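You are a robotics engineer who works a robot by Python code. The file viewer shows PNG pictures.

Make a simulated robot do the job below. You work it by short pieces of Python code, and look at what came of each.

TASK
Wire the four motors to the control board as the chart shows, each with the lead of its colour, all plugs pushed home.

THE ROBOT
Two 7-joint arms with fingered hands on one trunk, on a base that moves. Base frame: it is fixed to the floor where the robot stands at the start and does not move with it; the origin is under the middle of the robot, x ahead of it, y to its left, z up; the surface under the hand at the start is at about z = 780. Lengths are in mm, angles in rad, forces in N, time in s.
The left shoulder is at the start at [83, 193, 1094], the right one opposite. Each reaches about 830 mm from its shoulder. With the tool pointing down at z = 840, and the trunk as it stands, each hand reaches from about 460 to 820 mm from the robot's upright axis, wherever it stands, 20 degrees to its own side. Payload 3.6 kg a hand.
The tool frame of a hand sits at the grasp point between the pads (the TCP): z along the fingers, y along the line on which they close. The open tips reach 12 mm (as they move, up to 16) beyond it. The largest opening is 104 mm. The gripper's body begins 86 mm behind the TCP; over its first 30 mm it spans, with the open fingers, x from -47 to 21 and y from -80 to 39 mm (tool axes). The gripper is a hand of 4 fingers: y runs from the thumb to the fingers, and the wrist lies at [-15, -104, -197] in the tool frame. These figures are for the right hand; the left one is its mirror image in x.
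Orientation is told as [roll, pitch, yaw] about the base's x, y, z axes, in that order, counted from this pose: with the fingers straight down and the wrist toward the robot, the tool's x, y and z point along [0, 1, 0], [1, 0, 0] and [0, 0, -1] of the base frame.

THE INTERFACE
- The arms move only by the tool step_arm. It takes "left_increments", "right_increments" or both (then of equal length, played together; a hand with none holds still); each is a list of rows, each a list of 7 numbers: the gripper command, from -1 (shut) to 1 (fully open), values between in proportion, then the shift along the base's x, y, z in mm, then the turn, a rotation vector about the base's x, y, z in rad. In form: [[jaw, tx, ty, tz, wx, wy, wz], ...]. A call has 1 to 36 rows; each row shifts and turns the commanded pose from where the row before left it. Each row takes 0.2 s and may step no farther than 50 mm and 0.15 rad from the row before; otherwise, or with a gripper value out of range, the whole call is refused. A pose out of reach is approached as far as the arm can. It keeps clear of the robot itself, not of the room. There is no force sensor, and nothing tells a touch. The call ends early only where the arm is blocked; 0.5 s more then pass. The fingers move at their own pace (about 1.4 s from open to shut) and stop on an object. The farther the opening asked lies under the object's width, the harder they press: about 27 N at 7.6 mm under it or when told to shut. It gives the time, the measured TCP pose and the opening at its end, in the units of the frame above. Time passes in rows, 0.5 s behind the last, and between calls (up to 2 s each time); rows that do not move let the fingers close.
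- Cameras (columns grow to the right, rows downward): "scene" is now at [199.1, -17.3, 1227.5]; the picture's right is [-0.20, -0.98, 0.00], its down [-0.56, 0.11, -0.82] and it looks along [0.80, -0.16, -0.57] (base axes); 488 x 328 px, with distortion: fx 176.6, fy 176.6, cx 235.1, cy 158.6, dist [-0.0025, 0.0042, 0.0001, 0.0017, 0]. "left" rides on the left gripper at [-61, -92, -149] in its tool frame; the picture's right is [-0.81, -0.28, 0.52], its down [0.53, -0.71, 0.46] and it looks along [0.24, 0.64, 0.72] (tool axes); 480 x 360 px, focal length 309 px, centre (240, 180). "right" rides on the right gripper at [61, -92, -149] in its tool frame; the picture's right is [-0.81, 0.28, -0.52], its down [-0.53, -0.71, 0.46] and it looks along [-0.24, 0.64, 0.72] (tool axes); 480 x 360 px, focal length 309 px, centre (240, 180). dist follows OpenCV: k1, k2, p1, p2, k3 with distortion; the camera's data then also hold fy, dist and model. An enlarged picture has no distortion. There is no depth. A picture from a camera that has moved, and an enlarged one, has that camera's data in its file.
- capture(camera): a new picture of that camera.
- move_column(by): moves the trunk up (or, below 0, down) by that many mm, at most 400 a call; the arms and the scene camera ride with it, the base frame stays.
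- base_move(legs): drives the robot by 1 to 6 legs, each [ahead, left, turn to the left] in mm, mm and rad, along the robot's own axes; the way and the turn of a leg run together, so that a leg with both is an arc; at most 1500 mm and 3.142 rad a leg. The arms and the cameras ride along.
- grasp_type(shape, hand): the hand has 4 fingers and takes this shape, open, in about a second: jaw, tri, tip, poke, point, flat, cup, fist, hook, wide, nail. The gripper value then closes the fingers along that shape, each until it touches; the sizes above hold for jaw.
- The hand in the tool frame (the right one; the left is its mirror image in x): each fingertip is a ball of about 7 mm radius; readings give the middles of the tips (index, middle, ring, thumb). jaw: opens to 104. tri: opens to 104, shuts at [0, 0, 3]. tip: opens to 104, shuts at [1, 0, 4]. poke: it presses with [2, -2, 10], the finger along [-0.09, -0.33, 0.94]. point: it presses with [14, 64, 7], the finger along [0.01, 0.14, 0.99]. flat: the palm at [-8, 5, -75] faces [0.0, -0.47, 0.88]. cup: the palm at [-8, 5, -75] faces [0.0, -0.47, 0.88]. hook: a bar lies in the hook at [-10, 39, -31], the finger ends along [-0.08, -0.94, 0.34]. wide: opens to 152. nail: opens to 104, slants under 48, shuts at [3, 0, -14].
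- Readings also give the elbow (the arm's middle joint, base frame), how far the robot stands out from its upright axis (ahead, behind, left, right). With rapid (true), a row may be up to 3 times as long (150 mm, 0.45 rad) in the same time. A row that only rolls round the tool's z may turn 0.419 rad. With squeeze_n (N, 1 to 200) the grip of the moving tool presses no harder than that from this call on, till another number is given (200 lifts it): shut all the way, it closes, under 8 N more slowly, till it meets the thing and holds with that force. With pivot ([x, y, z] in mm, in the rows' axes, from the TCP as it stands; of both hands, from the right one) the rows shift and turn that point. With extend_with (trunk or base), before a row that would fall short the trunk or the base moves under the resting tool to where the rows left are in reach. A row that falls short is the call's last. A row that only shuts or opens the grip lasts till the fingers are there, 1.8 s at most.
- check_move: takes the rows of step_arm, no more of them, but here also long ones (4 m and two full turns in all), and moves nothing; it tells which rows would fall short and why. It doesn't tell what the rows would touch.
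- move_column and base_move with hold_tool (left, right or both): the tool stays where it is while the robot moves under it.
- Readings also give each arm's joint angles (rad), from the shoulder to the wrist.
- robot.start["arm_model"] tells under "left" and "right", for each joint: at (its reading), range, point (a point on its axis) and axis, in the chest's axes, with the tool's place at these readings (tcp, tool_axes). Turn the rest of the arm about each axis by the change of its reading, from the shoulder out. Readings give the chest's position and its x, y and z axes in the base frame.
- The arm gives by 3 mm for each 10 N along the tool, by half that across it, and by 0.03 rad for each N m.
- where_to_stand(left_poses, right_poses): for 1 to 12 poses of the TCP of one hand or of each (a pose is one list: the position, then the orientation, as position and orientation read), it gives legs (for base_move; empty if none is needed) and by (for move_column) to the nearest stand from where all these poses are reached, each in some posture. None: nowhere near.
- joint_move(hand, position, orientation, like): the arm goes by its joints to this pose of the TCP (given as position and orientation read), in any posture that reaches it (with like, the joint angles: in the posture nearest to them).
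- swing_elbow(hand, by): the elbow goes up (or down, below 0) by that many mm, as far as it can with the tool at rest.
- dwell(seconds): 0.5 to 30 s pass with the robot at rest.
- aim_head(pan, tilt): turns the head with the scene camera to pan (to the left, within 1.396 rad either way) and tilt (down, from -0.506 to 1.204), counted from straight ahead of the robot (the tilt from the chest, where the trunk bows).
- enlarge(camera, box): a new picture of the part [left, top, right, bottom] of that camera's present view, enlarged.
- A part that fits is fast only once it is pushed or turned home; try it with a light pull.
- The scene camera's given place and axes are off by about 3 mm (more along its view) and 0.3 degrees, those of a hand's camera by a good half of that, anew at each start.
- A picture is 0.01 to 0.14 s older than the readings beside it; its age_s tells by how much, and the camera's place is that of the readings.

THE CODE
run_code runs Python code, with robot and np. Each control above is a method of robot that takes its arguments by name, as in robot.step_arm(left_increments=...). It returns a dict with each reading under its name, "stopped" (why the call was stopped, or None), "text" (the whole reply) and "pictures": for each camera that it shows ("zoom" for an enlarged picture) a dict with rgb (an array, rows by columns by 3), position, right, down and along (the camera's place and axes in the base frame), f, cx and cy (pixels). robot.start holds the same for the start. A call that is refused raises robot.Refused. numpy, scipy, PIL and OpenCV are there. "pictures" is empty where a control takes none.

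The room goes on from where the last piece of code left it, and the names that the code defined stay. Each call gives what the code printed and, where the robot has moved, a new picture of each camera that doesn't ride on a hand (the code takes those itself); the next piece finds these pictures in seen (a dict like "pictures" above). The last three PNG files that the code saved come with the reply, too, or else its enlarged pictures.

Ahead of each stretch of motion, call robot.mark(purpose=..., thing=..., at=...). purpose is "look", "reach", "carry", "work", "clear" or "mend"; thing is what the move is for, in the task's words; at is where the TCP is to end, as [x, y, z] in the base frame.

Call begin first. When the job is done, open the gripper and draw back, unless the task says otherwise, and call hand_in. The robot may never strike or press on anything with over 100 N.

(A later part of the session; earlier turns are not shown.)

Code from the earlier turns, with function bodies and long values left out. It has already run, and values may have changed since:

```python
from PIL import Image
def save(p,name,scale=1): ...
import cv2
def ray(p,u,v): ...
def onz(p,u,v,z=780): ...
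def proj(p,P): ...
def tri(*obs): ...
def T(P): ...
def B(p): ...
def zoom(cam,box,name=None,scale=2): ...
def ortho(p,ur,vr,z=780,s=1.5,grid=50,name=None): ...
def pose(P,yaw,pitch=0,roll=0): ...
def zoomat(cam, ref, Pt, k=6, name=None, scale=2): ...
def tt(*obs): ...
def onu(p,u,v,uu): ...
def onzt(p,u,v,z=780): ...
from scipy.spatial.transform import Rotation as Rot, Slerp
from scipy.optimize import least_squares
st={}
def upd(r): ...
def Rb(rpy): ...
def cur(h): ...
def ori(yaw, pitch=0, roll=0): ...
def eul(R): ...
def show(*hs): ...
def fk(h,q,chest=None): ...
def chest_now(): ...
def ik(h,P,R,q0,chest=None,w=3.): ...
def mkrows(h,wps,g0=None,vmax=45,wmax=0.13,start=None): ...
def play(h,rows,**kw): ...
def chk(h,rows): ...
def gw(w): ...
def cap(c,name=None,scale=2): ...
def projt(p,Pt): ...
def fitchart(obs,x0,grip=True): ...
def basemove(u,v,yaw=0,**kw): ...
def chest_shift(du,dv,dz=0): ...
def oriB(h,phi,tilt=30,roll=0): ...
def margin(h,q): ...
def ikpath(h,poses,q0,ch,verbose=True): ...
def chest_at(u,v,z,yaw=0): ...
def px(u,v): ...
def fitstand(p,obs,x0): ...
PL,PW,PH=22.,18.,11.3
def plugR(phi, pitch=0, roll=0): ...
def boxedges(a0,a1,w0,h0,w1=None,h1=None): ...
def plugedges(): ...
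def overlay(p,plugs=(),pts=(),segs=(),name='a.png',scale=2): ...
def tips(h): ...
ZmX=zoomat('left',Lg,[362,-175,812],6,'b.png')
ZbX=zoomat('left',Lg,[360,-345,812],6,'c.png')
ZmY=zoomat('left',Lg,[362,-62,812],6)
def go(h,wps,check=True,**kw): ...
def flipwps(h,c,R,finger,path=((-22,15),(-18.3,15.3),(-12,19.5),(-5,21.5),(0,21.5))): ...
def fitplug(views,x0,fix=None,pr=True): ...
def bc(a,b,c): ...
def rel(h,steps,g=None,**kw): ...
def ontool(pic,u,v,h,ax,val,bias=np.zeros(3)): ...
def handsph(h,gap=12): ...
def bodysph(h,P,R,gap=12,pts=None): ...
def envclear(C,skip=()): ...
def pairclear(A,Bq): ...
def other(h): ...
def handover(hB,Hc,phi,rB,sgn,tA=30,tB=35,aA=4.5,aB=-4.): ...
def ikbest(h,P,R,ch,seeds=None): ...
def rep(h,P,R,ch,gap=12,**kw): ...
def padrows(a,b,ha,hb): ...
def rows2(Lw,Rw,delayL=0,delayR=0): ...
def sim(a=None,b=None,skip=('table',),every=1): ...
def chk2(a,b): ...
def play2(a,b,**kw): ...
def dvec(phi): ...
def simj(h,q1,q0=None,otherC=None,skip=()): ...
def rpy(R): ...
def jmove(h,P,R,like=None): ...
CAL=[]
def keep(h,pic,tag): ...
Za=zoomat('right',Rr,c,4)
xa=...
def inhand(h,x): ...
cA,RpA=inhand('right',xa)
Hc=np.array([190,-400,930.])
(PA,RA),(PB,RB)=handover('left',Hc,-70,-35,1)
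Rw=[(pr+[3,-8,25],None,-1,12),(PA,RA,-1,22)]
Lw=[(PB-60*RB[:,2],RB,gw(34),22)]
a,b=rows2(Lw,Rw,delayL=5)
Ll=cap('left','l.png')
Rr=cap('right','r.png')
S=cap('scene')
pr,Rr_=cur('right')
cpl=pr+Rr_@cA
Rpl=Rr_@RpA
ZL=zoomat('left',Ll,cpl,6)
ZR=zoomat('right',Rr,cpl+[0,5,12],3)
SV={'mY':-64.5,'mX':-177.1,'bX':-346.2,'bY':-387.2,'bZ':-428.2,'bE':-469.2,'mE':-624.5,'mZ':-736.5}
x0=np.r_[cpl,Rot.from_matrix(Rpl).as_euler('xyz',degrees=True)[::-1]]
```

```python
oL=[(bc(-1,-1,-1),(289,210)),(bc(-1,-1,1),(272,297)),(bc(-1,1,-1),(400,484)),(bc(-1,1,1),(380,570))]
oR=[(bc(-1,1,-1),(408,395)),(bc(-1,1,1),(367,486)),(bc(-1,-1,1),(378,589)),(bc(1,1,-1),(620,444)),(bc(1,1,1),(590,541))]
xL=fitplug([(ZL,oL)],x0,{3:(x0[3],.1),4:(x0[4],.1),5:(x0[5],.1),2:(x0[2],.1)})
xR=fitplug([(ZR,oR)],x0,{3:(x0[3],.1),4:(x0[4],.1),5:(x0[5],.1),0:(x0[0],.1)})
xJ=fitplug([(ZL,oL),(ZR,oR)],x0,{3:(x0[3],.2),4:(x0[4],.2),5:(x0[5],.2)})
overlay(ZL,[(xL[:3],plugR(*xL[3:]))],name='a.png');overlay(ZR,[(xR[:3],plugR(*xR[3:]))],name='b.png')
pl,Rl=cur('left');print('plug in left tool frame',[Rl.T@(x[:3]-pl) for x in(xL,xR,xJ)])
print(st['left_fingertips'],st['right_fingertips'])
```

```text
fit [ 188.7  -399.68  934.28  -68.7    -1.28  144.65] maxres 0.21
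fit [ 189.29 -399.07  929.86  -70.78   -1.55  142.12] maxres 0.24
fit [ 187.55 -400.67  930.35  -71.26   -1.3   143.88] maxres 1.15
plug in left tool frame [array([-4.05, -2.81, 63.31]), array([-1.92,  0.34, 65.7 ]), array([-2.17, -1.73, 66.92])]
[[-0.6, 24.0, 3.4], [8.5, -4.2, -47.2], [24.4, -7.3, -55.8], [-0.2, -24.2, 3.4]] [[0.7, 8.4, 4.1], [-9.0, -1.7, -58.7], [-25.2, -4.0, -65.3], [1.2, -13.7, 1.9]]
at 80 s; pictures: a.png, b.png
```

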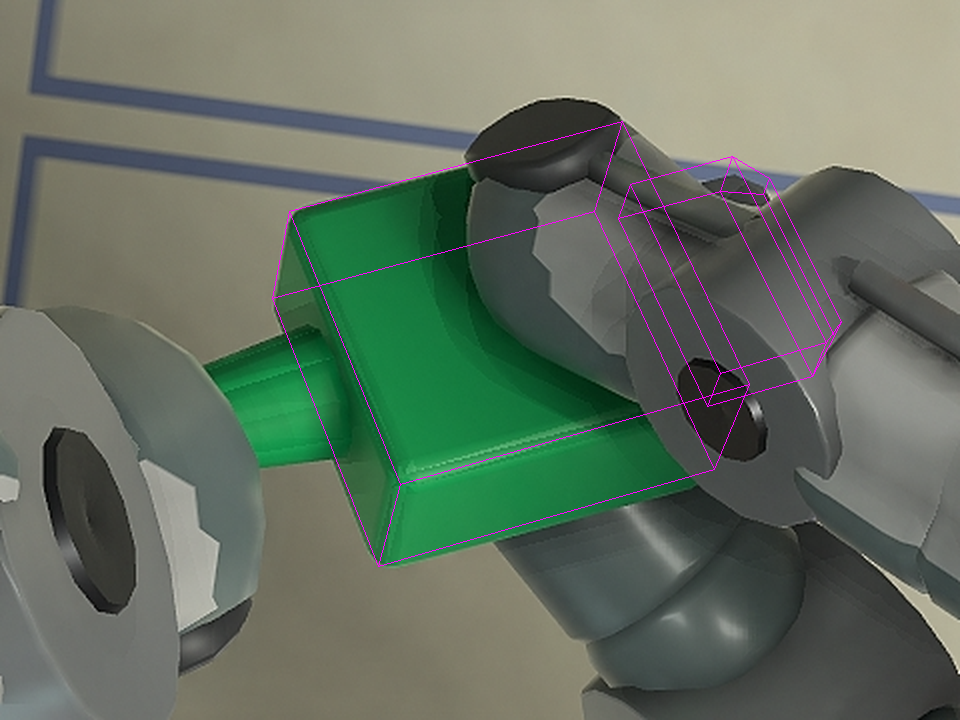

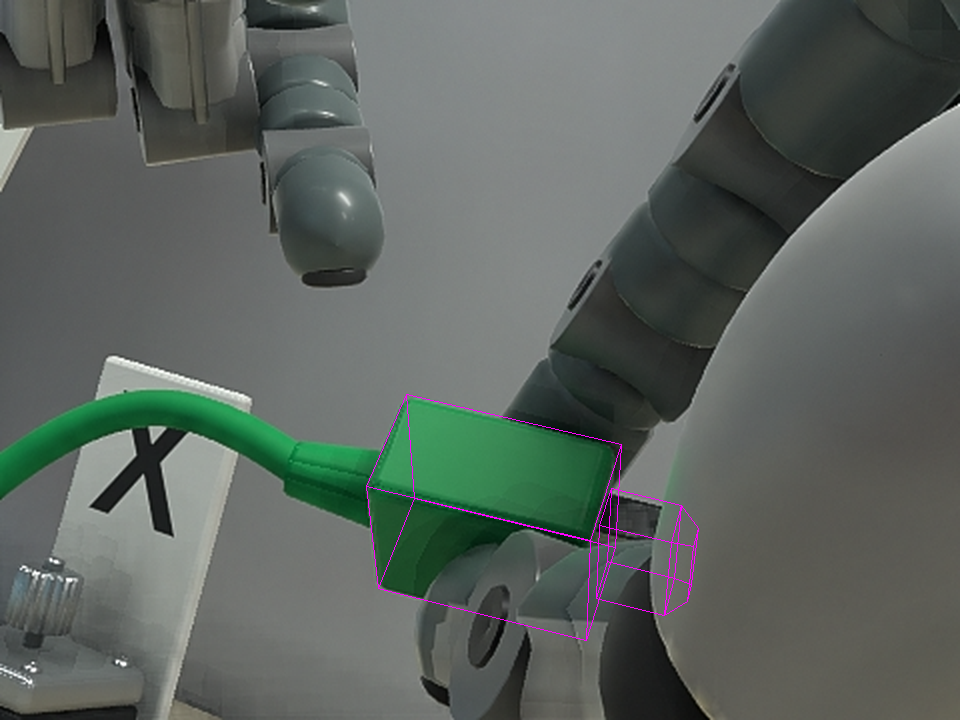

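```python
robot.mark(purpose='reach',thing='plug of the green lead (handover)',at=list(B(pl+Rl@[.2,.5,59.5])))
d=Rl@np.array([.2,.5,59.5])
rel('left',[d*.25,d*.25,d*.2,d*.15,d*.1,d*.05]);show()
Ll=cap('left');Rr=cap('right');c=xJ[:3]
ZL=zoomat('left',Ll,c,4);ZR=zoomat('right',Rr,c,4)
overlay(ZL,[],[tips('left')[0],tips('left')[3]],name='a.png');overlay(ZR,[],[tips('left')[0],tips('left')[3]],name='b.png');zoomat('scene',S,c,6,'c.png')
```

```text
left p [ 188.94 -393.3   933.6 ] ypr [ 19.88  34.89 -35.18] w 32.2 q [1.047, 0.785, -0.613, 2.11, 1.112, -1.494, 1.6] elb [ -43.33  -81.44 1014.4 ]
right p [ 189.72 -407.43  934.  ] ypr [ 19.6  -54.89  30.37] w 8.7 q [0.935, 0.667, -1.264, 2.07, -1.119, -0.525, 2.042] elb [ -53.96 -848.1   965.  ]
base [-253.49 -486.03] 0.016 chest [-205.62 -487.57 1203.3 ] pitch 0.413 stopped None t 81.4
at 81 s; pictures: scene, a.png, b.png, c.png
```

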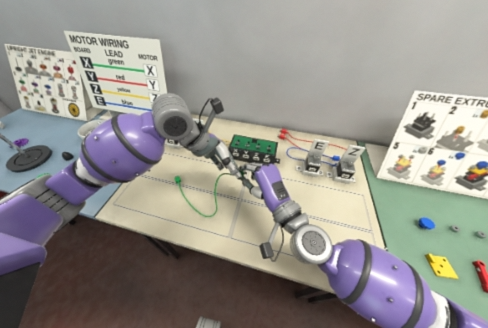

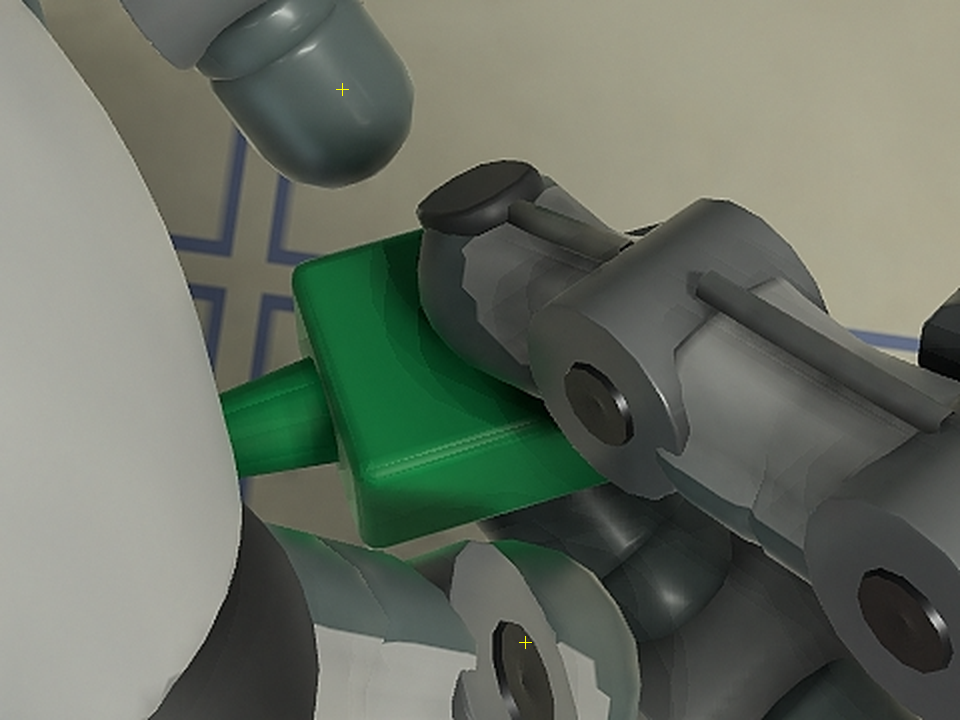

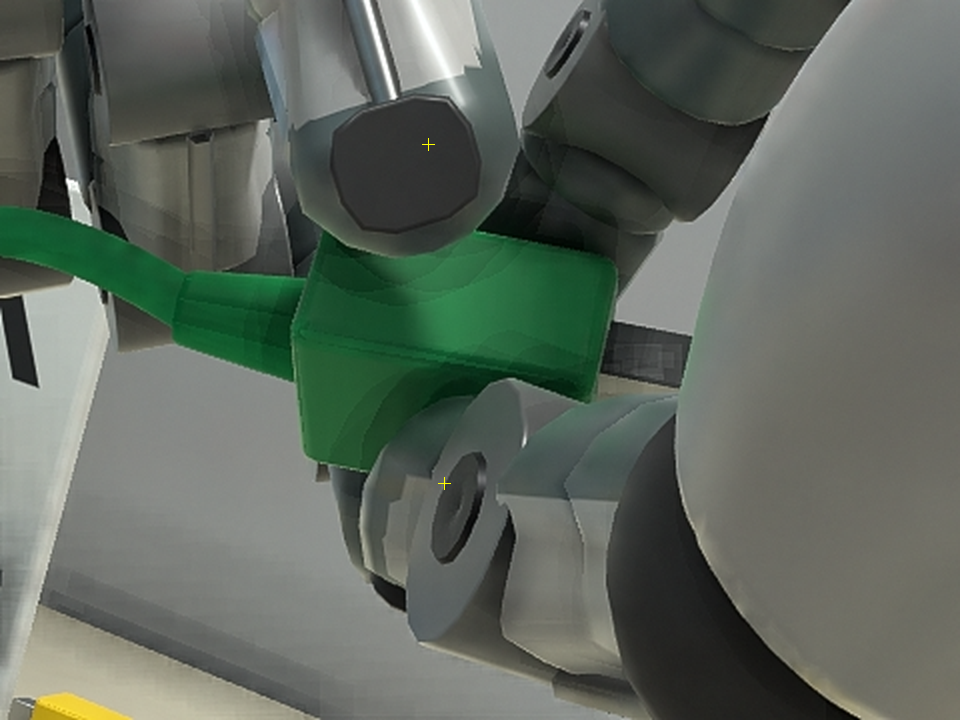

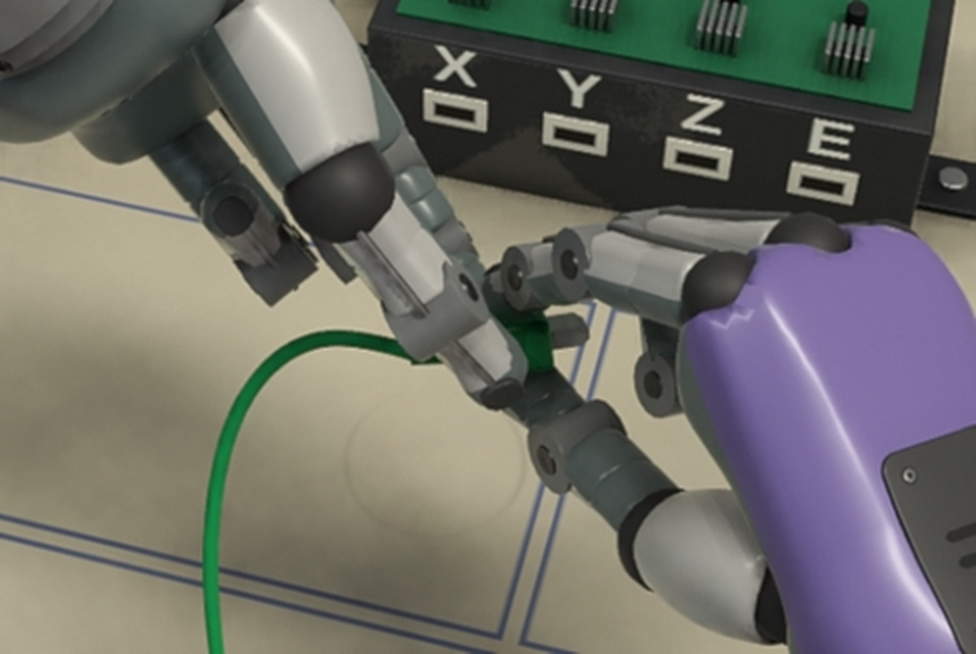

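```python
def hold(h,g,n=3): return play(h,[[g,0,0,0,0,0,0]]*(1+n))
robot.mark(purpose='carry',thing='plug of the green lead (handover)',at=list(B(cur('left')[0])))
hold('left',-1,4);print(st['left_grip_width'],st['left_fingertips'])
if 12<st['left_grip_width']<20:
    pr,Rr_=cur('right');PRpark=np.array([190,-600,960.])
    robot.mark(purpose='clear',thing='plug of the green lead',at=list(B(PRpark)))
    rows=[[gw(26),0,0,0,0,0,0]]*3+mkrows('right',[(pr-45*Rr_[:,2],None,gw(26),15),(PRpark,oriB('right',100,30,-30),gw(32),40)],g0=gw(26))
    if 'short' not in robot.check_move(right_increments=rows)['text']:play('right',rows)
show();print(st['left_fingertips'])
Ll=cap('left');ZL=zoomat('left',Ll,c+dvec(-70)*5,5,'a.png');Rr=cap('right','r.png');zoomat('scene',S,c,6,'c.png')
```

```text
9.2 [[-1.1, 11.6, 3.7], [7.5, -2.6, -56.1], [24.4, -5.9, -64.1], [0.1, -16.0, 3.1]]
left p [ 188.89 -393.2   933.5 ] ypr [ 19.88  34.89 -35.18] w 9.2 q [1.047, 0.785, -0.611, 2.11, 1.112, -1.494, 1.6] elb [ -44.12  -83.33 1015.5 ]
right p [ 189.72 -407.43  933.9 ] ypr [ 19.6  -54.89  30.37] w 8.8 q [0.934, 0.667, -1.264, 2.07, -1.119, -0.525, 2.042] elb [ -53.96 -848.1   965.  ]
base [-253.49 -486.03] 0.016 chest [-205.62 -487.57 1203.3 ] pitch 0.413 stopped None t 83.5
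[[-1.1, 11.6, 3.7], [7.5, -2.6, -56.1], [24.4, -5.9, -64.1], [0.1, -16.0, 3.1]]
at 84 s; pictures: scene, a.png, r.png, c.png
```

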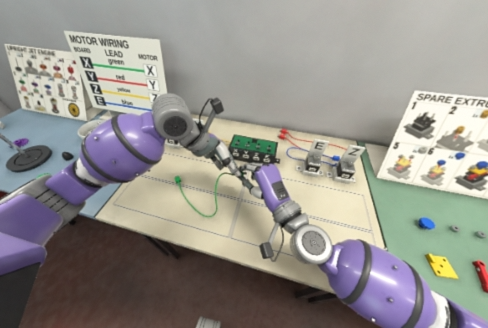

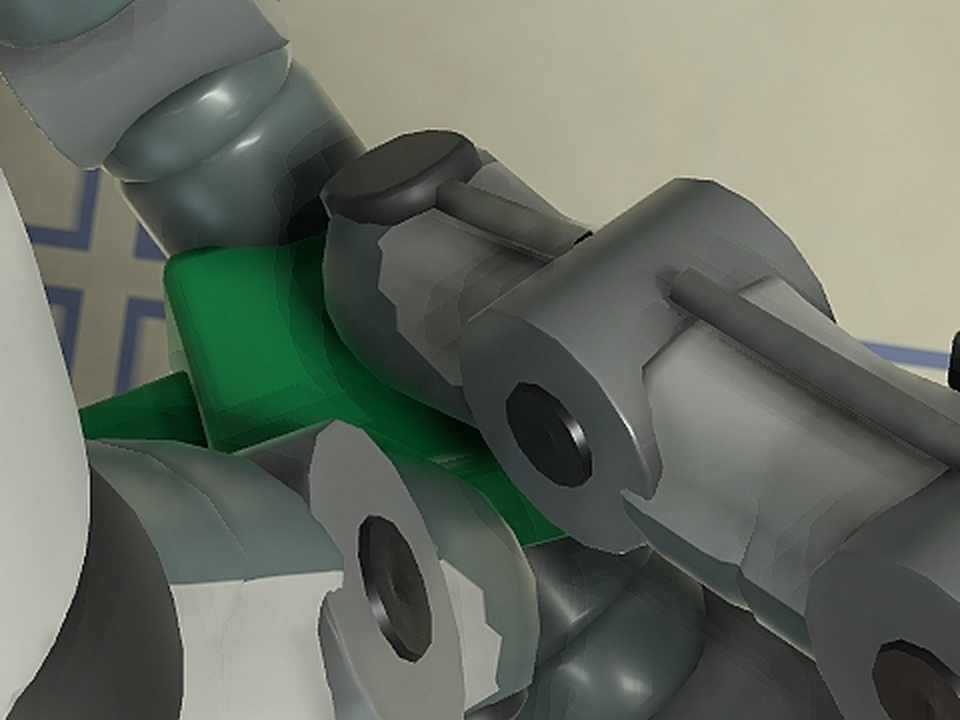

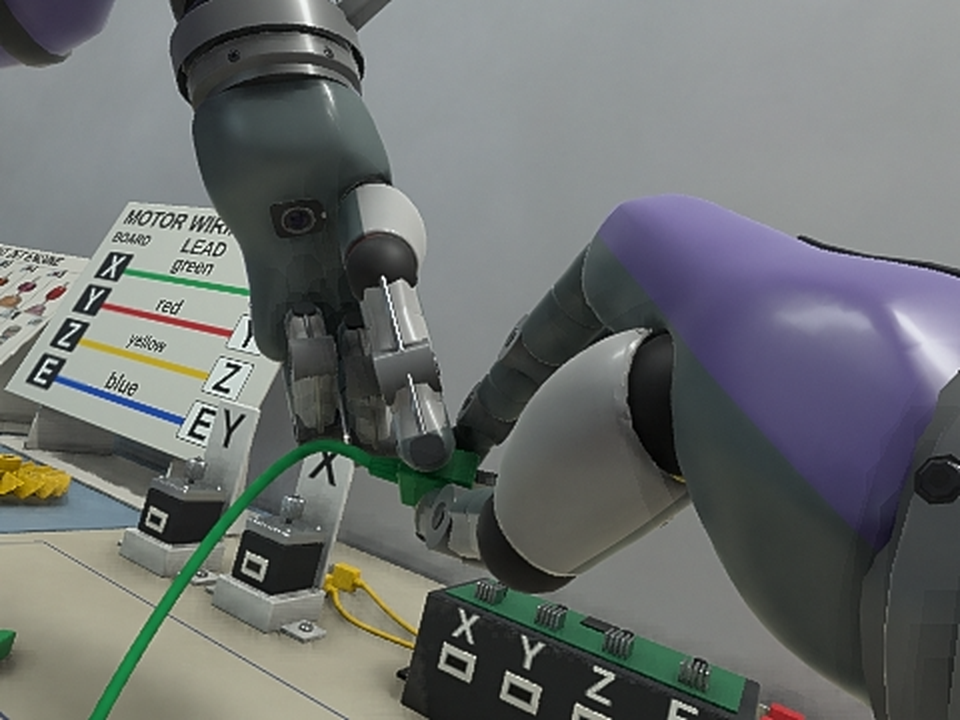

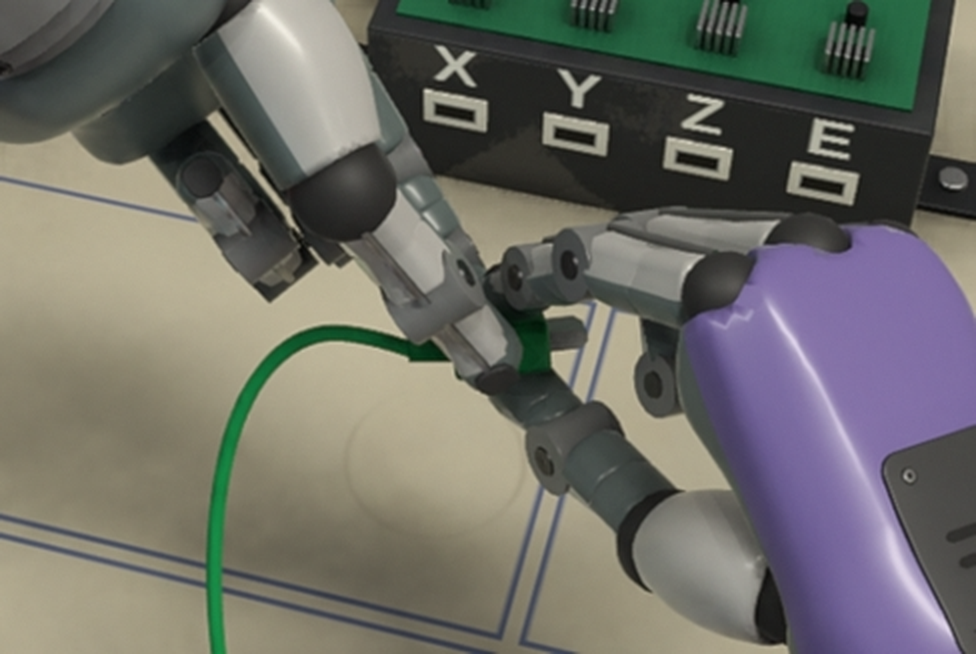

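```python
def tipgap(h):
    t=st[h+'_fingertips'];return round(float(np.linalg.norm(np.array(t[0])-t[3])),1)
pr,Rr_=cur('right');PRpark=np.array([190,-600,960.])
robot.mark(purpose='clear',thing='plug of the green lead',at=list(B(PRpark)))
rows=[[gw(26),0,0,0,0,0,0]]*4+mkrows('right',[(pr-45*Rr_[:,2],None,gw(26),15),(PRpark,oriB('right',100,30,-30),gw(32),40)],g0=gw(26))
t=robot.check_move(right_increments=rows)['text'];print(t[:200])
if 'short' not in t:play('right',rows)
show();print(st['left_fingertips'],tipgap('left'))
Ll=cap('left');ZL=zoomat('left',Ll,c+dvec(-70)*8,6,'a.png');Rr=cap('right','r.png');ZR=zoomat('right',Rr,c,6,'c.png')
```

```text
every row is in reach
right fingertips at the last pose, as now bent (base frame): [[576.0, -375.0, 962.0], [534.0, -408.0, 999.0], [529.0, -425.0, 996.0], [558.0, -373.0, 952.0]]
left p [ 188.85 -393.11  933.3 ] ypr [ 19.88  34.89 -35.18] w 9.2 q [1.047, 0.785, -0.611, 2.11, 1.112, -1.494, 1.6] elb [ -43.54  -82.19 1016.4 ]
right p [ 191.54 -600.8   958.8 ] ypr [ 10.14 -30.31  30.02] w 31.2 q [1.136, 1.333, -1.225, 2.384, -0.274, -0.469, 1.916] elb [-107.41 -975.91 1121.  ]
base [-253.49 -486.03] 0.016 chest [-205.06 -487.1  1200.8 ] pitch 0.414 stopped None t 87.2
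[[-1.1, 11.6, 3.7], [7.8, -2.5, -57.6], [24.9, -3.7, -66.2], [0.1, -16.0, 3.1]] 27.6
at 87 s; pictures: scene, a.png, r.png, c.png
```

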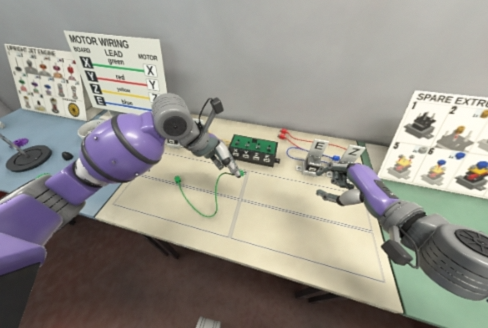

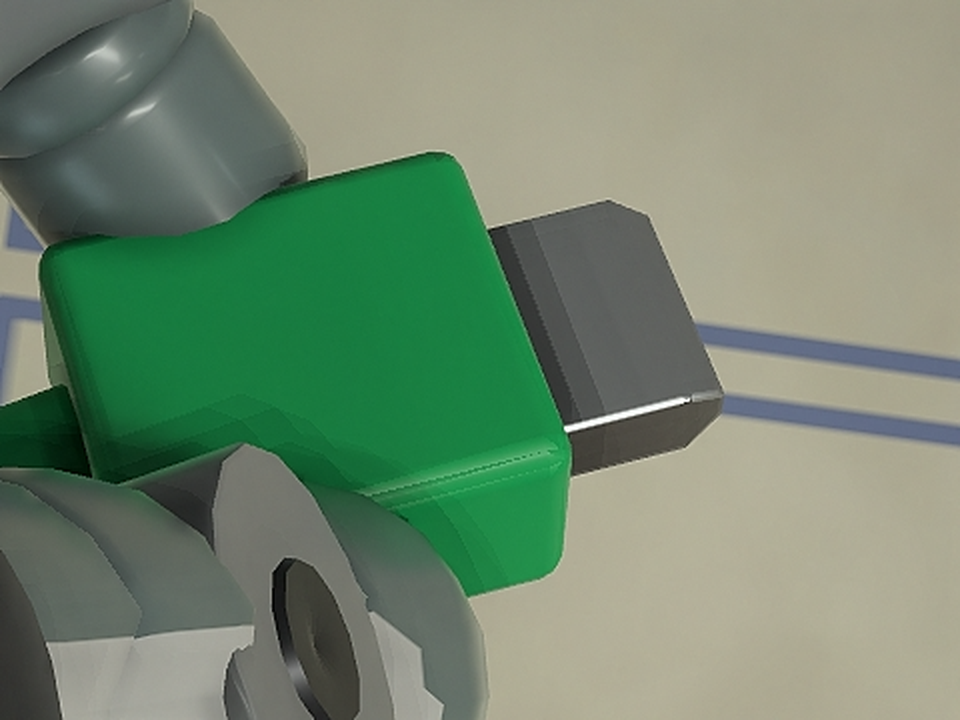

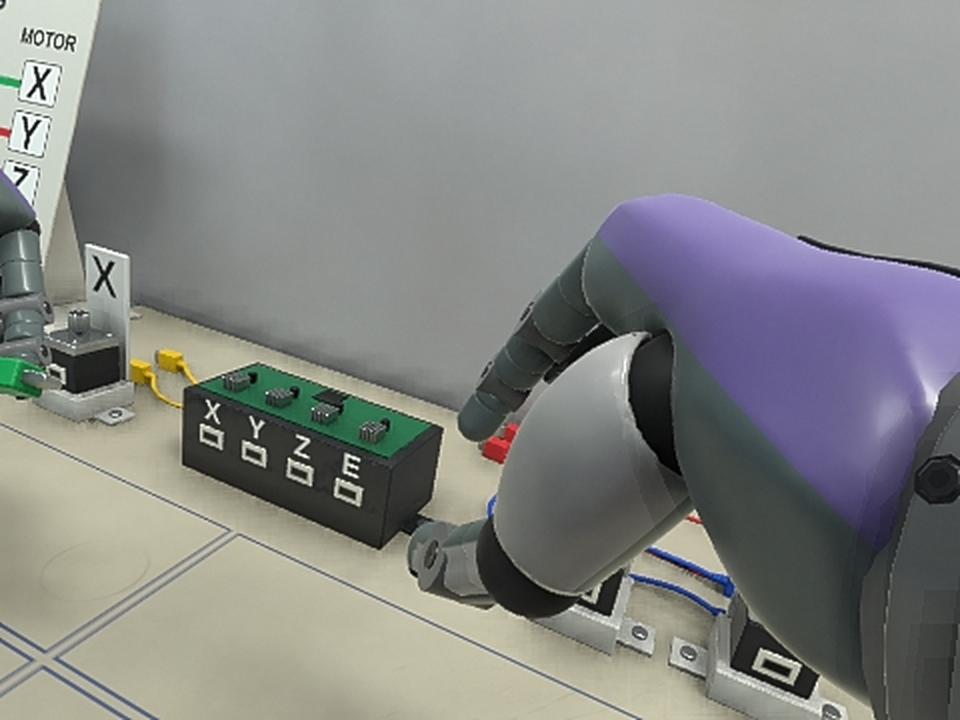

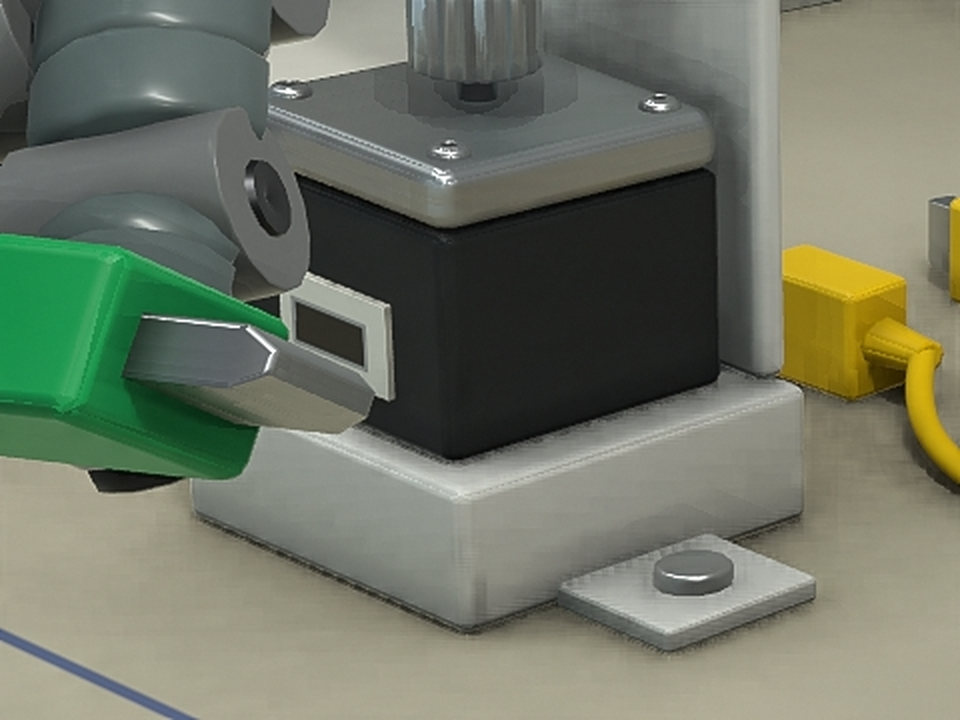

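```python
def sockobs(pic,k,u0=361.5,show_=None):
    """centre of the socket's hole as a pixel, found on a picture rectified to the face"""
    s=10.;vs=np.arange(16,-16,-1/s)+SV[k];zs=np.arange(14,-14,-1/s)+815.3
    VV,ZZ=np.meshgrid(vs,zs);uv=projt(pic,np.stack([np.full_like(VV,u0),VV,ZZ],-1)).astype(np.float32)
    im=cv2.remap(pic['rgb'],uv[...,0].copy(),uv[...,1].copy(),cv2.INTER_CUBIC);g=cv2.GaussianBlur(im.min(2).astype(np.float32),(0,0),1.5)
    Tm=np.zeros((190,260),np.float32);Tm[23:167,23:237]=1;Tm[59:131,55:205]=.55;Tm[66:124,62:198]=0
    gp=cv2.copyMakeBorder(g,50,50,50,50,cv2.BORDER_REPLICATE)
    res=cv2.matchTemplate(gp,cv2.GaussianBlur(Tm,(0,0),1.5),cv2.TM_CCOEFF_NORMED);_,sc,_,loc=cv2.minMaxLoc(res)
    cx,cy=loc[0]-50+129.5,loc[1]-50+94.5
    P=np.array([u0,vs[0]-cx/s,zs[0]-cy/s])
    if show_ is not None:
        im=im.copy();cv2.rectangle(im,(int(cx-107),int(cy-72)),(int(cx+107),int(cy+72)),(255,0,255),1);cv2.rectangle(im,(int(cx-68),int(cy-29)),(int(cx+68),int(cy+29)),(255,0,255),1);show_.append(im)
    return projt(pic,P),sc,P
for k in('bX','bY','bZ','bE','mZ','mX'):keep('right',zoomat('right',Rr,[361.5,SV[k],815.3],6),k)
# earlier left pictures (pose from the picture's own camera data)
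for pic,k in((ZmX,'mX'),(ZbX,'bX'),(ZmY,'mY')):CAL.append(('left',pic,None,None,k))
ims=[]
for h,pic,p_,R_,k in CAL:
    uv,sc,P=sockobs(pic,k,show_=ims);print(h,k,round(sc,2),P,T(pic['position']).round())
while len(ims)%6:ims.append(ims[0]*0)
Image.fromarray(np.vstack([np.hstack(ims[i:i+6]) for i in range(0,len(ims),6)])).resize((1440,210*len(ims)//6)).save('a.png')
def fdim(x):
    R=plugR(*x[3:6]);tl,tw,th,cl,ew,et=x[6:];a0=PL/2
    M=[([a0,tw/2,th/2],(487,231)),([a0+tl-cl,tw/2,th/2],(609,199)),([a0+tl,ew/2,et/2],(652,217)),([a0+tl,-ew/2,et/2],(723,392)),([a0+tl-cl,-tw/2,th/2],(689,400)),([a0+tl-cl,-tw/2,-th/2],(686,447)),([a0+tl,-ew/2,-et/2],(722,414)),
       (bc(1,1,1),(452,146)),(bc(1,-1,1),(574,452)),(bc(1,-1,-1),(561,575)),(bc(-1,1,1),(36,250))]
    e=[]
    for i,(m,uv) in enumerate(M):e+=list((projt(ZL,x[:3]+R@np.array(m))-px(*uv))*(.2 if i==0 else 1))
    return e
s=least_squares(fdim,np.r_[c,-70,0,-35,9,13,4.4,2,10,2]);print(s.x,np.abs(s.fun).max())
```

```text
right mX 0.95 [ 361.5  -174.65  814.65] [  45. -288. 1017.]
right mY 0.94 [361.5  -62.85 814.45] [  45. -288. 1017.]
right mX 0.97 [ 361.5  -173.75  814.35] [  35. -249.  953.]
right mY 0.96 [361.5  -61.85 813.95] [  35. -249.  953.]
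left mX 0.61 [ 361.5  -172.55  806.75] [ 208. -313. 1155.]
left bX 0.7 [ 361.5  -343.25  810.05] [ 208. -313. 1155.]
left bE 0.67 [ 361.5  -466.45  811.65] [ 208. -313. 1155.]
left mE 0.36 [ 361.5  -632.45  813.75] [ 208. -313. 1155.]
right mY 0.94 [361.5  -61.05 813.45] [  26. -490.  949.]
right mX 0.95 [ 361.5  -173.05  813.75] [  26. -490.  949.]
right bX 0.83 [ 361.5  -340.35  814.25] [  26. -490.  949.]
right bY 0.84 [ 361.5  -380.85  814.35] [  26. -490.  949.]
right bX 0.67 [ 361.5  -338.15  813.15] [  39. -648. 1051.]
right bY 0.62 [ 361.5  -379.15  813.35] [  39. -648. 1051.]
right bZ 0.59 [ 361.5  -420.15  813.55] [  39. -648. 1051.]
right bE 0.55 [ 361.5  -461.15  813.75] [  39. -648. 1051.]
right mZ 0.92 [ 361.5  -736.35  815.05] [  39. -648. 1051.]
right mX 0.64 [ 361.5  -169.05  812.35] [  39. -648. 1051.]
left mX 0.96 [ 361.5  -177.05  815.35] [  52. -205.  996.]
left bX 0.95 [ 361.5  -345.55  816.15] [  52. -205.  996.]
left mY 0.95 [361.5  -64.45 814.75] [  52. -205.  996.]
[ 186.75 -398.5   932.16  -68.73   -4.06  -36.37    9.36   12.02    4.58    2.08   10.64    2.01] 2.217696010071961
at 87 s; pictures: a.png
```

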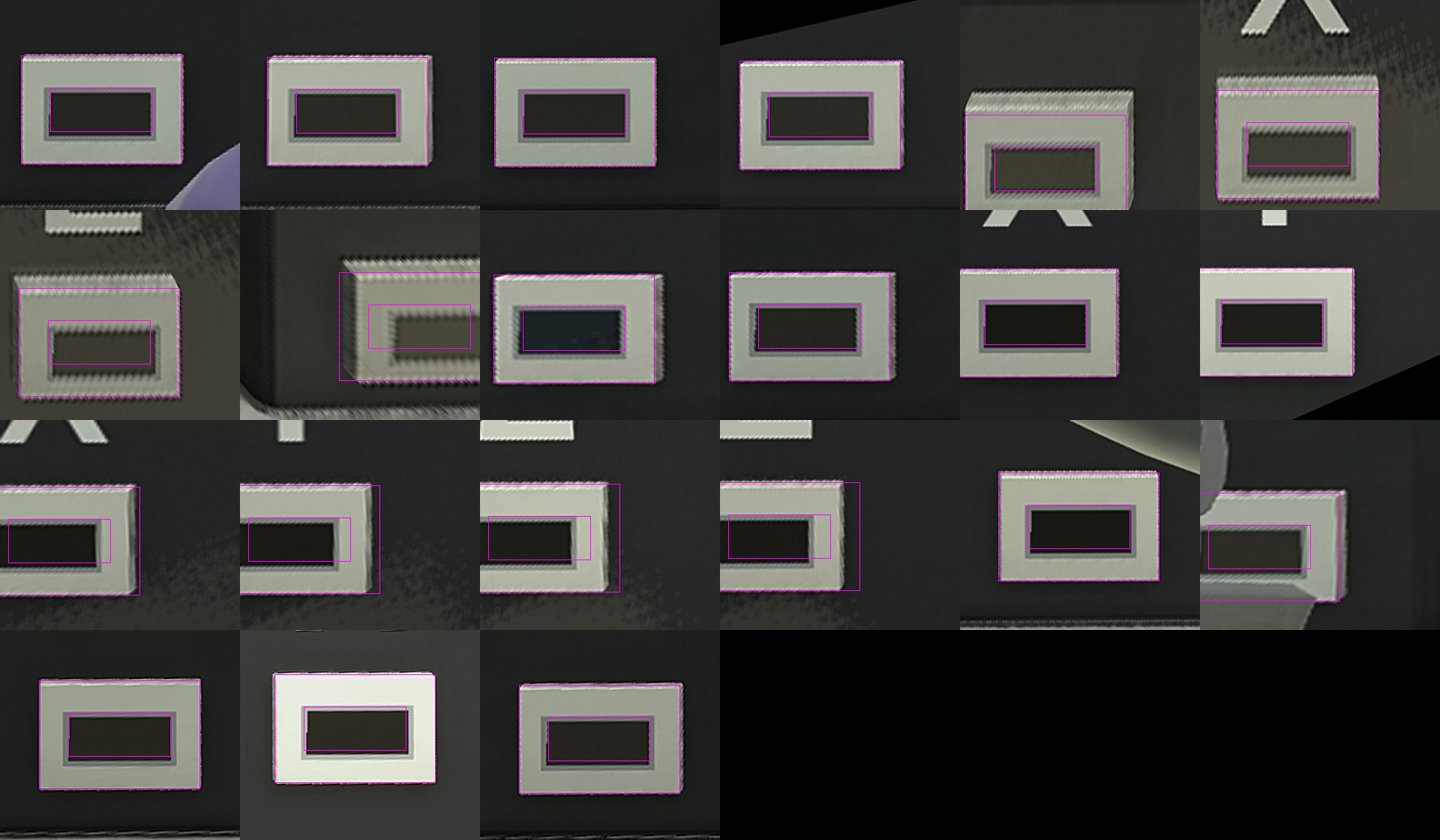

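```python
TLn,TW,THk=9.3,12.0,4.5
def plugedges(): return boxedges(-PL/2,PL/2,PW,PH)+boxedges(PL/2,PL/2+TLn-2,TW,THk)+boxedges(PL/2+TLn-2,PL/2+TLn,TW,THk,10.5,2.)
SK={k:np.array([359.,v,816.]) for k,v in SV.items()}
def sockobs(pic,k,show_=None):
    s=10.;u0,v0,z0=SK[k];vs=np.arange(20,-20,-1/s)+v0;zs=np.arange(16,-16,-1/s)+z0
    VV,ZZ=np.meshgrid(vs,zs);uv=projt(pic,np.stack([np.full_like(VV,u0),VV,ZZ],-1)).astype(np.float32)
    im=cv2.remap(pic['rgb'],uv[...,0].copy(),uv[...,1].copy(),cv2.INTER_CUBIC);g=cv2.GaussianBlur(im.min(2).astype(np.float32),(0,0),1.5)
    Tm=np.ones((120,190),np.float32);Tm[24:96,20:170]=.55;Tm[31:89,27:163]=0
    res=cv2.matchTemplate(g,cv2.GaussianBlur(Tm,(0,0),2),cv2.TM_CCOEFF_NORMED);_,sc,_,loc=cv2.minMaxLoc(res)
    cx,cy=loc[0]+94.5,loc[1]+59.5
    P=np.array([u0,vs[0]-cx/s,zs[0]-cy/s])
    if show_ is not None:
        im=im.copy();cv2.rectangle(im,(int(cx-68),int(cy-29)),(int(cx+68),int(cy+29)),(255,0,255),1);show_.append(im)
    return projt(pic,P),sc,P
CE={'left':np.zeros(6),'right':np.zeros(6)}  # camera errors in camera axes: shift mm, turn rad
def camR(p):
    R=np.stack([p['right'],p['down'],p['along']],1).astype(float);u_,_,vt=np.linalg.svd(R);return u_@vt
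def fixcam(p,e):
    R=camR(p);q=dict(p);q['position']=np.array(p['position'],float)+R@e[:3];R2=R@Rot.from_rotvec(e[3:]).as_matrix()
    q['right'],q['down'],q['along']=R2.T;return q
OBS=[]
for h,pic,p_,R_,k in CAL:
    uv,sc,P=sockobs(pic,k)
    if sc>.85:OBS.append((h,{a:b for a,b in pic.items() if a!='rgb'},k,uv))
    print(h,k,round(sc,2),P,end=' | ')
def bundle(OBS,pr=True):
    keys=sorted({(h,tuple(np.round(p['position']/4))) for h,p,k,uv in OBS});names=list(SK)
    def unpack(x):
        ce={'left':x[0:6],'right':x[6:12]};z=x[12];ub,vb,yb,sp=x[13:17];sk={}
        for i,k in enumerate(('bX','bY','bZ','bE')):sk[k]=np.array([ub+yb*i*41,vb-sp*i,z])
        for i,k in enumerate(('mY','mX','mE','mZ')):sk[k]=np.array([x[17+2*i],x[18+2*i],z])
        return ce,sk,x[25:].reshape(-1,6)
    def f(x):
        ce,sk,ns=unpack(x);e=[]
        for h,p,k,uv in OBS:
            n=ns[keys.index((h,tuple(np.round(p['position']/4))))];q=fixcam(p,ce[h]+n)
            e+=list((projt(q,sk[k])-uv)*np.linalg.norm(B(sk[k])-p['position'])/p['f']/.2)
        sg=np.array([1.8]*3+[.003]*3);e+=list(ce['left']/sg)+list(ce['right']/sg)+list((ns/np.array([.7]*3+[.002]*3)).ravel())
        e+=[(x[15])/.005,(x[16]-41)/2]+[(x[17+2*i]-x[13])/1.5 for i in range(4)]+[(x[18+2*i]-SV[k])/10 for i,k in enumerate(('mY','mX','mE','mZ'))]
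        return np.array(e)
    x0=np.r_[np.zeros(12),816,359,-345,0,41,359,-64,359,-177,359,-624,359,-736,np.zeros(6*len(keys))]
    s=least_squares(f,x0,x_scale='jac');ce,sk,ns=unpack(s.x);sd=np.sqrt(np.diag(np.linalg.inv(s.jac.T@s.jac)))
    if pr:
        print('\nrms',np.sqrt((s.fun[:2*len(OBS)]**2).mean())*.2,'cost',s.cost,len(keys));print({h:(e[:3],e[3:]*1000) for h,e in ce.items()},sd[:3],sd[6:9]);print(sk,sd[12:25])
    return ce,sk
ce,sk=bundle(OBS)
```

```text
right mX 0.99 [ 359.   -175.25  815.75] | right mY 0.99 [359.   -64.25 815.55] | right mX 0.99 [ 359.   -174.25  814.95] | right mY 0.99 [359.   -62.95 814.55] | left mX 0.98 [ 359.   -174.35  812.45] | left bX 0.98 [ 359.   -342.85  814.55] | left bE 0.96 [ 359.   -464.55  816.05] | left mE 0.94 [ 359.   -630.25  818.15] | right mY 0.99 [359.   -63.55 814.05] | right mX 0.99 [ 359.   -174.85  814.35] | right bX 0.99 [ 359.   -341.25  814.85] | right bY 0.98 [ 359.   -381.55  814.95] | right bX 0.98 [ 359.   -338.65  814.35] | right bY 0.98 [ 359.   -378.95  814.55] | right bZ 0.98 [ 359.   -419.35  814.75] | right bE 0.98 [ 359.   -459.65  814.95] | right mZ 0.98 [ 359.   -735.85  816.25] | right mX 0.89 [ 359.   -171.65  813.65] | left mX 0.99 [ 359.   -177.25  816.25] | left bX 0.99 [ 359.   -344.75  817.15] | left mY 0.99 [359.   -65.35 815.75] | 
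rms 0.031626278830718106 cost 5.207373711827895 6
{'left': (array([-0.57, -0.46,  2.73]), array([-0.21, -2.74,  2.49])), 'right': (array([ 0.29,  0.26, -0.2 ]), array([1.62, 0.21, 1.7 ]))} [1.33 1.23 1.11] [1.35 1.09 0.94]
{'bX': array([ 357.29, -341.29,  816.7 ]), 'bY': array([ 357.33, -381.34,  816.7 ]), 'bZ': array([ 357.36, -421.39,  816.7 ]), 'bE': array([ 357.4 , -461.44,  816.7 ]), 'mY': array([356.97, -65.48, 816.7 ]), 'mX': array([ 357.11, -175.89,  816.7 ]), 'mE': array([ 357.62, -626.49,  816.7 ]), 'mZ': array([ 357.86, -736.3 ,  816.7 ])} [1.13 1.3  1.32 0.   0.12 1.43 1.67 1.33 1.42 1.42 1.75 1.52 1.75]
at 87 s; pictures: none, as the robot has not moved
```

```python
CE=ce;V0=-401.2
SOFF={'mY':335,'mX':225,'bX':60,'bY':20,'bZ':-20,'bE':-60,'mE':-225,'mZ':-335}
SK={k:np.array([357.3,V0+o,816.5]) for k,o in SOFF.items()}
def fx(h,p): return fixcam(p,CE[h]) if h in CE else p
from scipy.ndimage import map_coordinates
RB_=1.0
def poly_model():
    def prism(a0,a1,w0,h0,w1,h1):
        c=[(1,1),(-1,1),(-1,-1),(1,-1)]
        Vx=np.array([[a0,s*w0/2,t*h0/2] for s,t in c]+[[a1,s*w1/2,t*h1/2] for s,t in c]);F=[[0,1,2,3],[4,5,6,7]]+[[i,(i+1)%4,(i+1)%4+4,i+4] for i in range(4)]
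        cen=Vx.mean(0);N=[]
        for f in F:
            n=np.cross(Vx[f[1]]-Vx[f[0]],Vx[f[2]]-Vx[f[1]]);n/=np.linalg.norm(n);N.append(n*np.sign(n@(Vx[f].mean(0)-cen)))
        E={}
        for fi,f in enumerate(F):
            for i in range(4):E.setdefault(tuple(sorted((f[i],f[(i+1)%4]))),[]).append(fi)
        return Vx,N,E
    r=RB_;return [prism(-PL/2+r,PL/2-r,PW-2*r,PH-2*r,PW-2*r,PH-2*r),prism(PL/2,PL/2+TLn-2,TW,THk,TW,THk),prism(PL/2+TLn-2,PL/2+TLn,TW,THk,10.5,2.)]
PM=poly_model()
def samples(cam):  # cam in plug frame -> points, tangents, weights
    P=[];D=[];Wt=[]
    for pi,(Vx,N,E) in enumerate(PM):
        for (i,j),(f1,f2) in E.items():
            if pi==1 and abs(Vx[i][0]-Vx[j][0])<.1:continue
            m=(Vx[i]+Vx[j])/2;vw=cam-m;vw/=np.linalg.norm(vw);a,b=N[f1]@vw,N[f2]@vw
            if max(a,b)<=0:continue
            sil=min(a,b)<=0;d=Vx[j]-Vx[i];Ln=np.linalg.norm(d);d=d/Ln
            if pi==2 and abs(m[0]-(PL/2+TLn-2))<.1 and not sil:continue
            if not sil and min(a,b)<.15:continue
            off=np.zeros(3)
            if pi==0:
                o=np.cross(d,vw) if sil else N[f1]+N[f2];o=o/np.linalg.norm(o);o*=np.sign(o@(N[f1]+N[f2]));off=o*RB_
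            for t in np.arange(.4,Ln,.7):
                q=Vx[i]+d*t+off
                if pi>0:
                    ts=np.linspace(.3,30,40)[:,None];Q=np.abs(q+ts*vw)
                    if ((Q<[PL/2+.3,PW/2+.3,PH/2+.3]).all(1)).any():continue
                P.append(q);D.append(d);Wt.append(1. if sil else .5)
    return np.array(P),np.array(D),np.array(Wt)
def edgefit(views,x0,prior=(3,3,3,6,6,6),search=3.,name=None,pr=True):
    x=np.array(x0,float);prior=np.array(prior,float);VW=[]
    for p in views:
        im=cv2.GaussianBlur(p['rgb'].astype(np.float32),(0,0),1.0);gx=cv2.Sobel(im,-1,1,0)/8;gy=cv2.Sobel(im,-1,0,1)/8
        VW.append([p,gx,gy,p['f']/np.linalg.norm(B(x[:3])-p['position']),np.zeros(2)])
    def gm(gx,gy,uv,n):
        a=cv2.remap(gx,uv[...,0].astype(np.float32),uv[...,1].astype(np.float32),cv2.INTER_LINEAR);b=cv2.remap(gy,uv[...,0].astype(np.float32),uv[...,1].astype(np.float32),cv2.INTER_LINEAR)
        return np.linalg.norm(a*n[:,None,0,None]+b*n[:,None,1,None],axis=-1)
    for it,wmm in enumerate((1.3,1.,.7,.5,.4,.4)):
        R=plugR(*x[3:]);M=[]
        for vw in VW:
            p,gx,gy,k,_=vw;P,D,Wt=samples(R.T@(T(p['position'])-x[:3]));uv=projt(p,x[:3]+P@R.T);t=projt(p,x[:3]+(P+D*.2)@R.T)-uv;t/=np.linalg.norm(t,axis=1)[:,None];n=np.c_[-t[:,1],t[:,0]]
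            if it==0 and search:
                g=np.arange(-search,search+.01,.2)*k;sh=np.stack(np.meshgrid(g,g),-1).reshape(-1,2)
                sc=(np.minimum(gm(gx,gy,uv[:,None]+sh[None],n),12)*Wt[:,None]).sum(0);uv=uv+sh[sc.argmax()]
            ss=np.arange(-wmm*k,wmm*k,.25);g=gm(gx,gy,uv[:,None]+ss[None,:,None]*n[:,None],n);j=(g*np.exp(-(ss/(wmm*k))**2*.7)).argmax(1);gmx=g[np.arange(len(j)),j]
            ok=(gmx>2.5)&(j>0)&(j<len(ss)-1);M.append((p,P[ok],(uv+ss[j][:,None]*n)[ok],n[ok],(Wt*np.minimum(gmx/8,1))[ok],k))
        def f(y):
            R=plugR(*y[3:]);e=[]
            for p,P,tg,n,w,k in M:
                r=((projt(p,y[:3]+P@R.T)-tg)*n).sum(1)/k;c_=wmm*.35;e.append(w*np.sign(r)*np.sqrt(np.log1p((r/c_)**2))*c_/.35)
            return np.r_[np.concatenate(e),(y-x0)/prior]
        x=least_squares(f,x).x
    if pr:print('edgefit',x,'n',[len(m[1]) for m in M])
    if name:
        out=[]
        for p in views:
            R=plugR(*x[3:]);P,D,Wt=samples(R.T@(T(p['position'])-x[:3]));im=cv2.resize(p['rgb'],None,fx=1.5,fy=1.5,interpolation=cv2.INTER_CUBIC)
            for u_,v_ in (projt(p,x[:3]+P@R.T)+.5)*1.5-.5:cv2.circle(im,(int(round(u_)),int(round(v_))),1,(255,0,255),-1)
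            out.append(cv2.copyMakeBorder(im,0,540-im.shape[0],0,0,cv2.BORDER_CONSTANT))
        Image.fromarray(np.hstack(out)).save(name)
    return x
xh=edgefit([fx('left',ZL)],np.r_[c,-70,0,-35],name='a.png')
def inhand(h,x):
    p,R=cur(h);return R.T@(x[:3]-p),R.T@plugR(*x[3:])
def toworld(h,ih):
    p,R=cur(h);return np.r_[p+R@ih[0],Rot.from_matrix(R@ih[1]).as_euler('xyz',degrees=True)[::-1]]
IH=inhand('left',xh);print(IH)
xh2=edgefit([fx('right',ZR)],xh,name='b.png')
```

```text
edgefit [ 187.52 -397.85  929.45  -68.85   -2.14  -35.11] n [150]
(array([-0.5 , -0.15,  6.23]), array([[-0.84, -0.  , -0.54],
       [-0.  ,  1.  ,  0.  ],
       [ 0.54,  0.  , -0.84]]))
edgefit [ 187.7  -399.07  931.06  -67.52   -2.32  -38.41] n [160]
at 87 s; pictures: a.png, b.png
```

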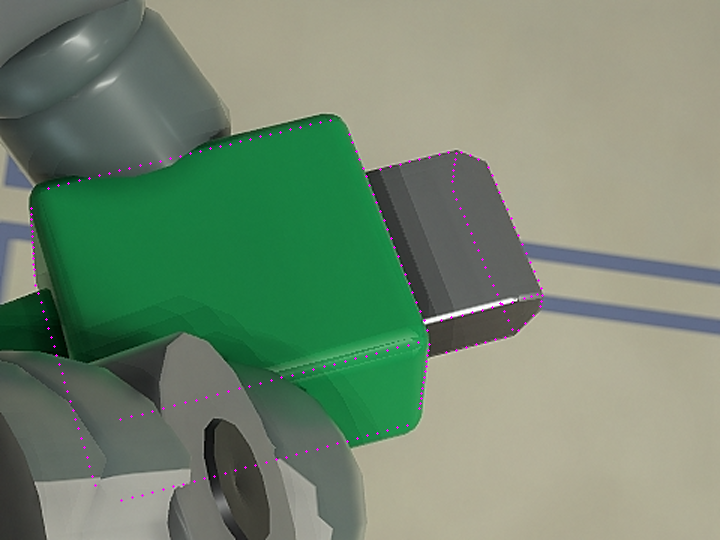

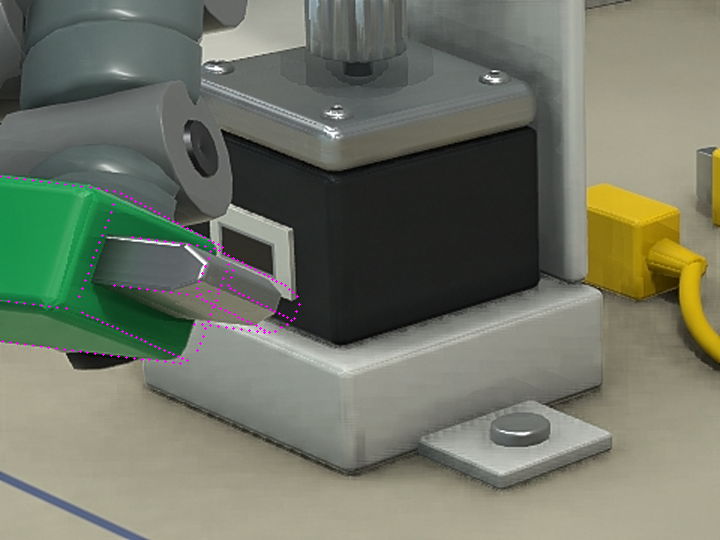

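```python
a0=PL/2;a1=a0+TLn-2;a2=a0+TLn
oR=[([a0,-6,2.25],(141,316)),([a1,-6,2.25],(246,323)),([a2,-5.25,1],(277,346)),([a2,-5.25,-1],(273,372)),([a1,-6,-2.25],(236,388)),([a0,-6,-2.25],(123,376)),([a2,5.25,-1],(369,420)),([a1,6,-2.25],(342,431)),(bc(1,-1,1),(124,243)),(bc(1,-1,-1),(70,415)),(bc(1,1,-1),(244,484))]
oL=[([a1,6,2.25],(609,199)),([a2,5.25,1],(652,217)),([a2,-5.25,1],(723,392)),([a1,-6,2.25],(689,400)),([a1,-6,-2.25],(686,447)),(bc(1,1,1),(452,146)),(bc(1,-1,1),(574,452)),(bc(1,-1,-1),(561,575)),(bc(-1,1,1),(36,250))]
xr=fitplug([(fx('right',ZR),oR)],xh);xl=fitplug([(fx('left',ZL),oL)],xh);xj=fitplug([(fx('right',ZR),oR),(fx('left',ZL),oL)],xh)
xh2=edgefit([fx('right',ZR)],xr,name='b.png',search=1)
```

```text
fit [ 187.37 -397.16  930.4   -67.88   -4.96  -37.08] maxres 0.53
fit [ 187.46 -397.7   929.49  -68.83   -3.86  -36.16] maxres 0.23
fit [ 187.4  -397.36  930.61  -68.59   -4.65  -36.84] maxres 0.58
edgefit [ 186.69 -398.65  931.42  -70.03   -4.79  -37.81] n [181]
at 87 s; pictures: b.png
```

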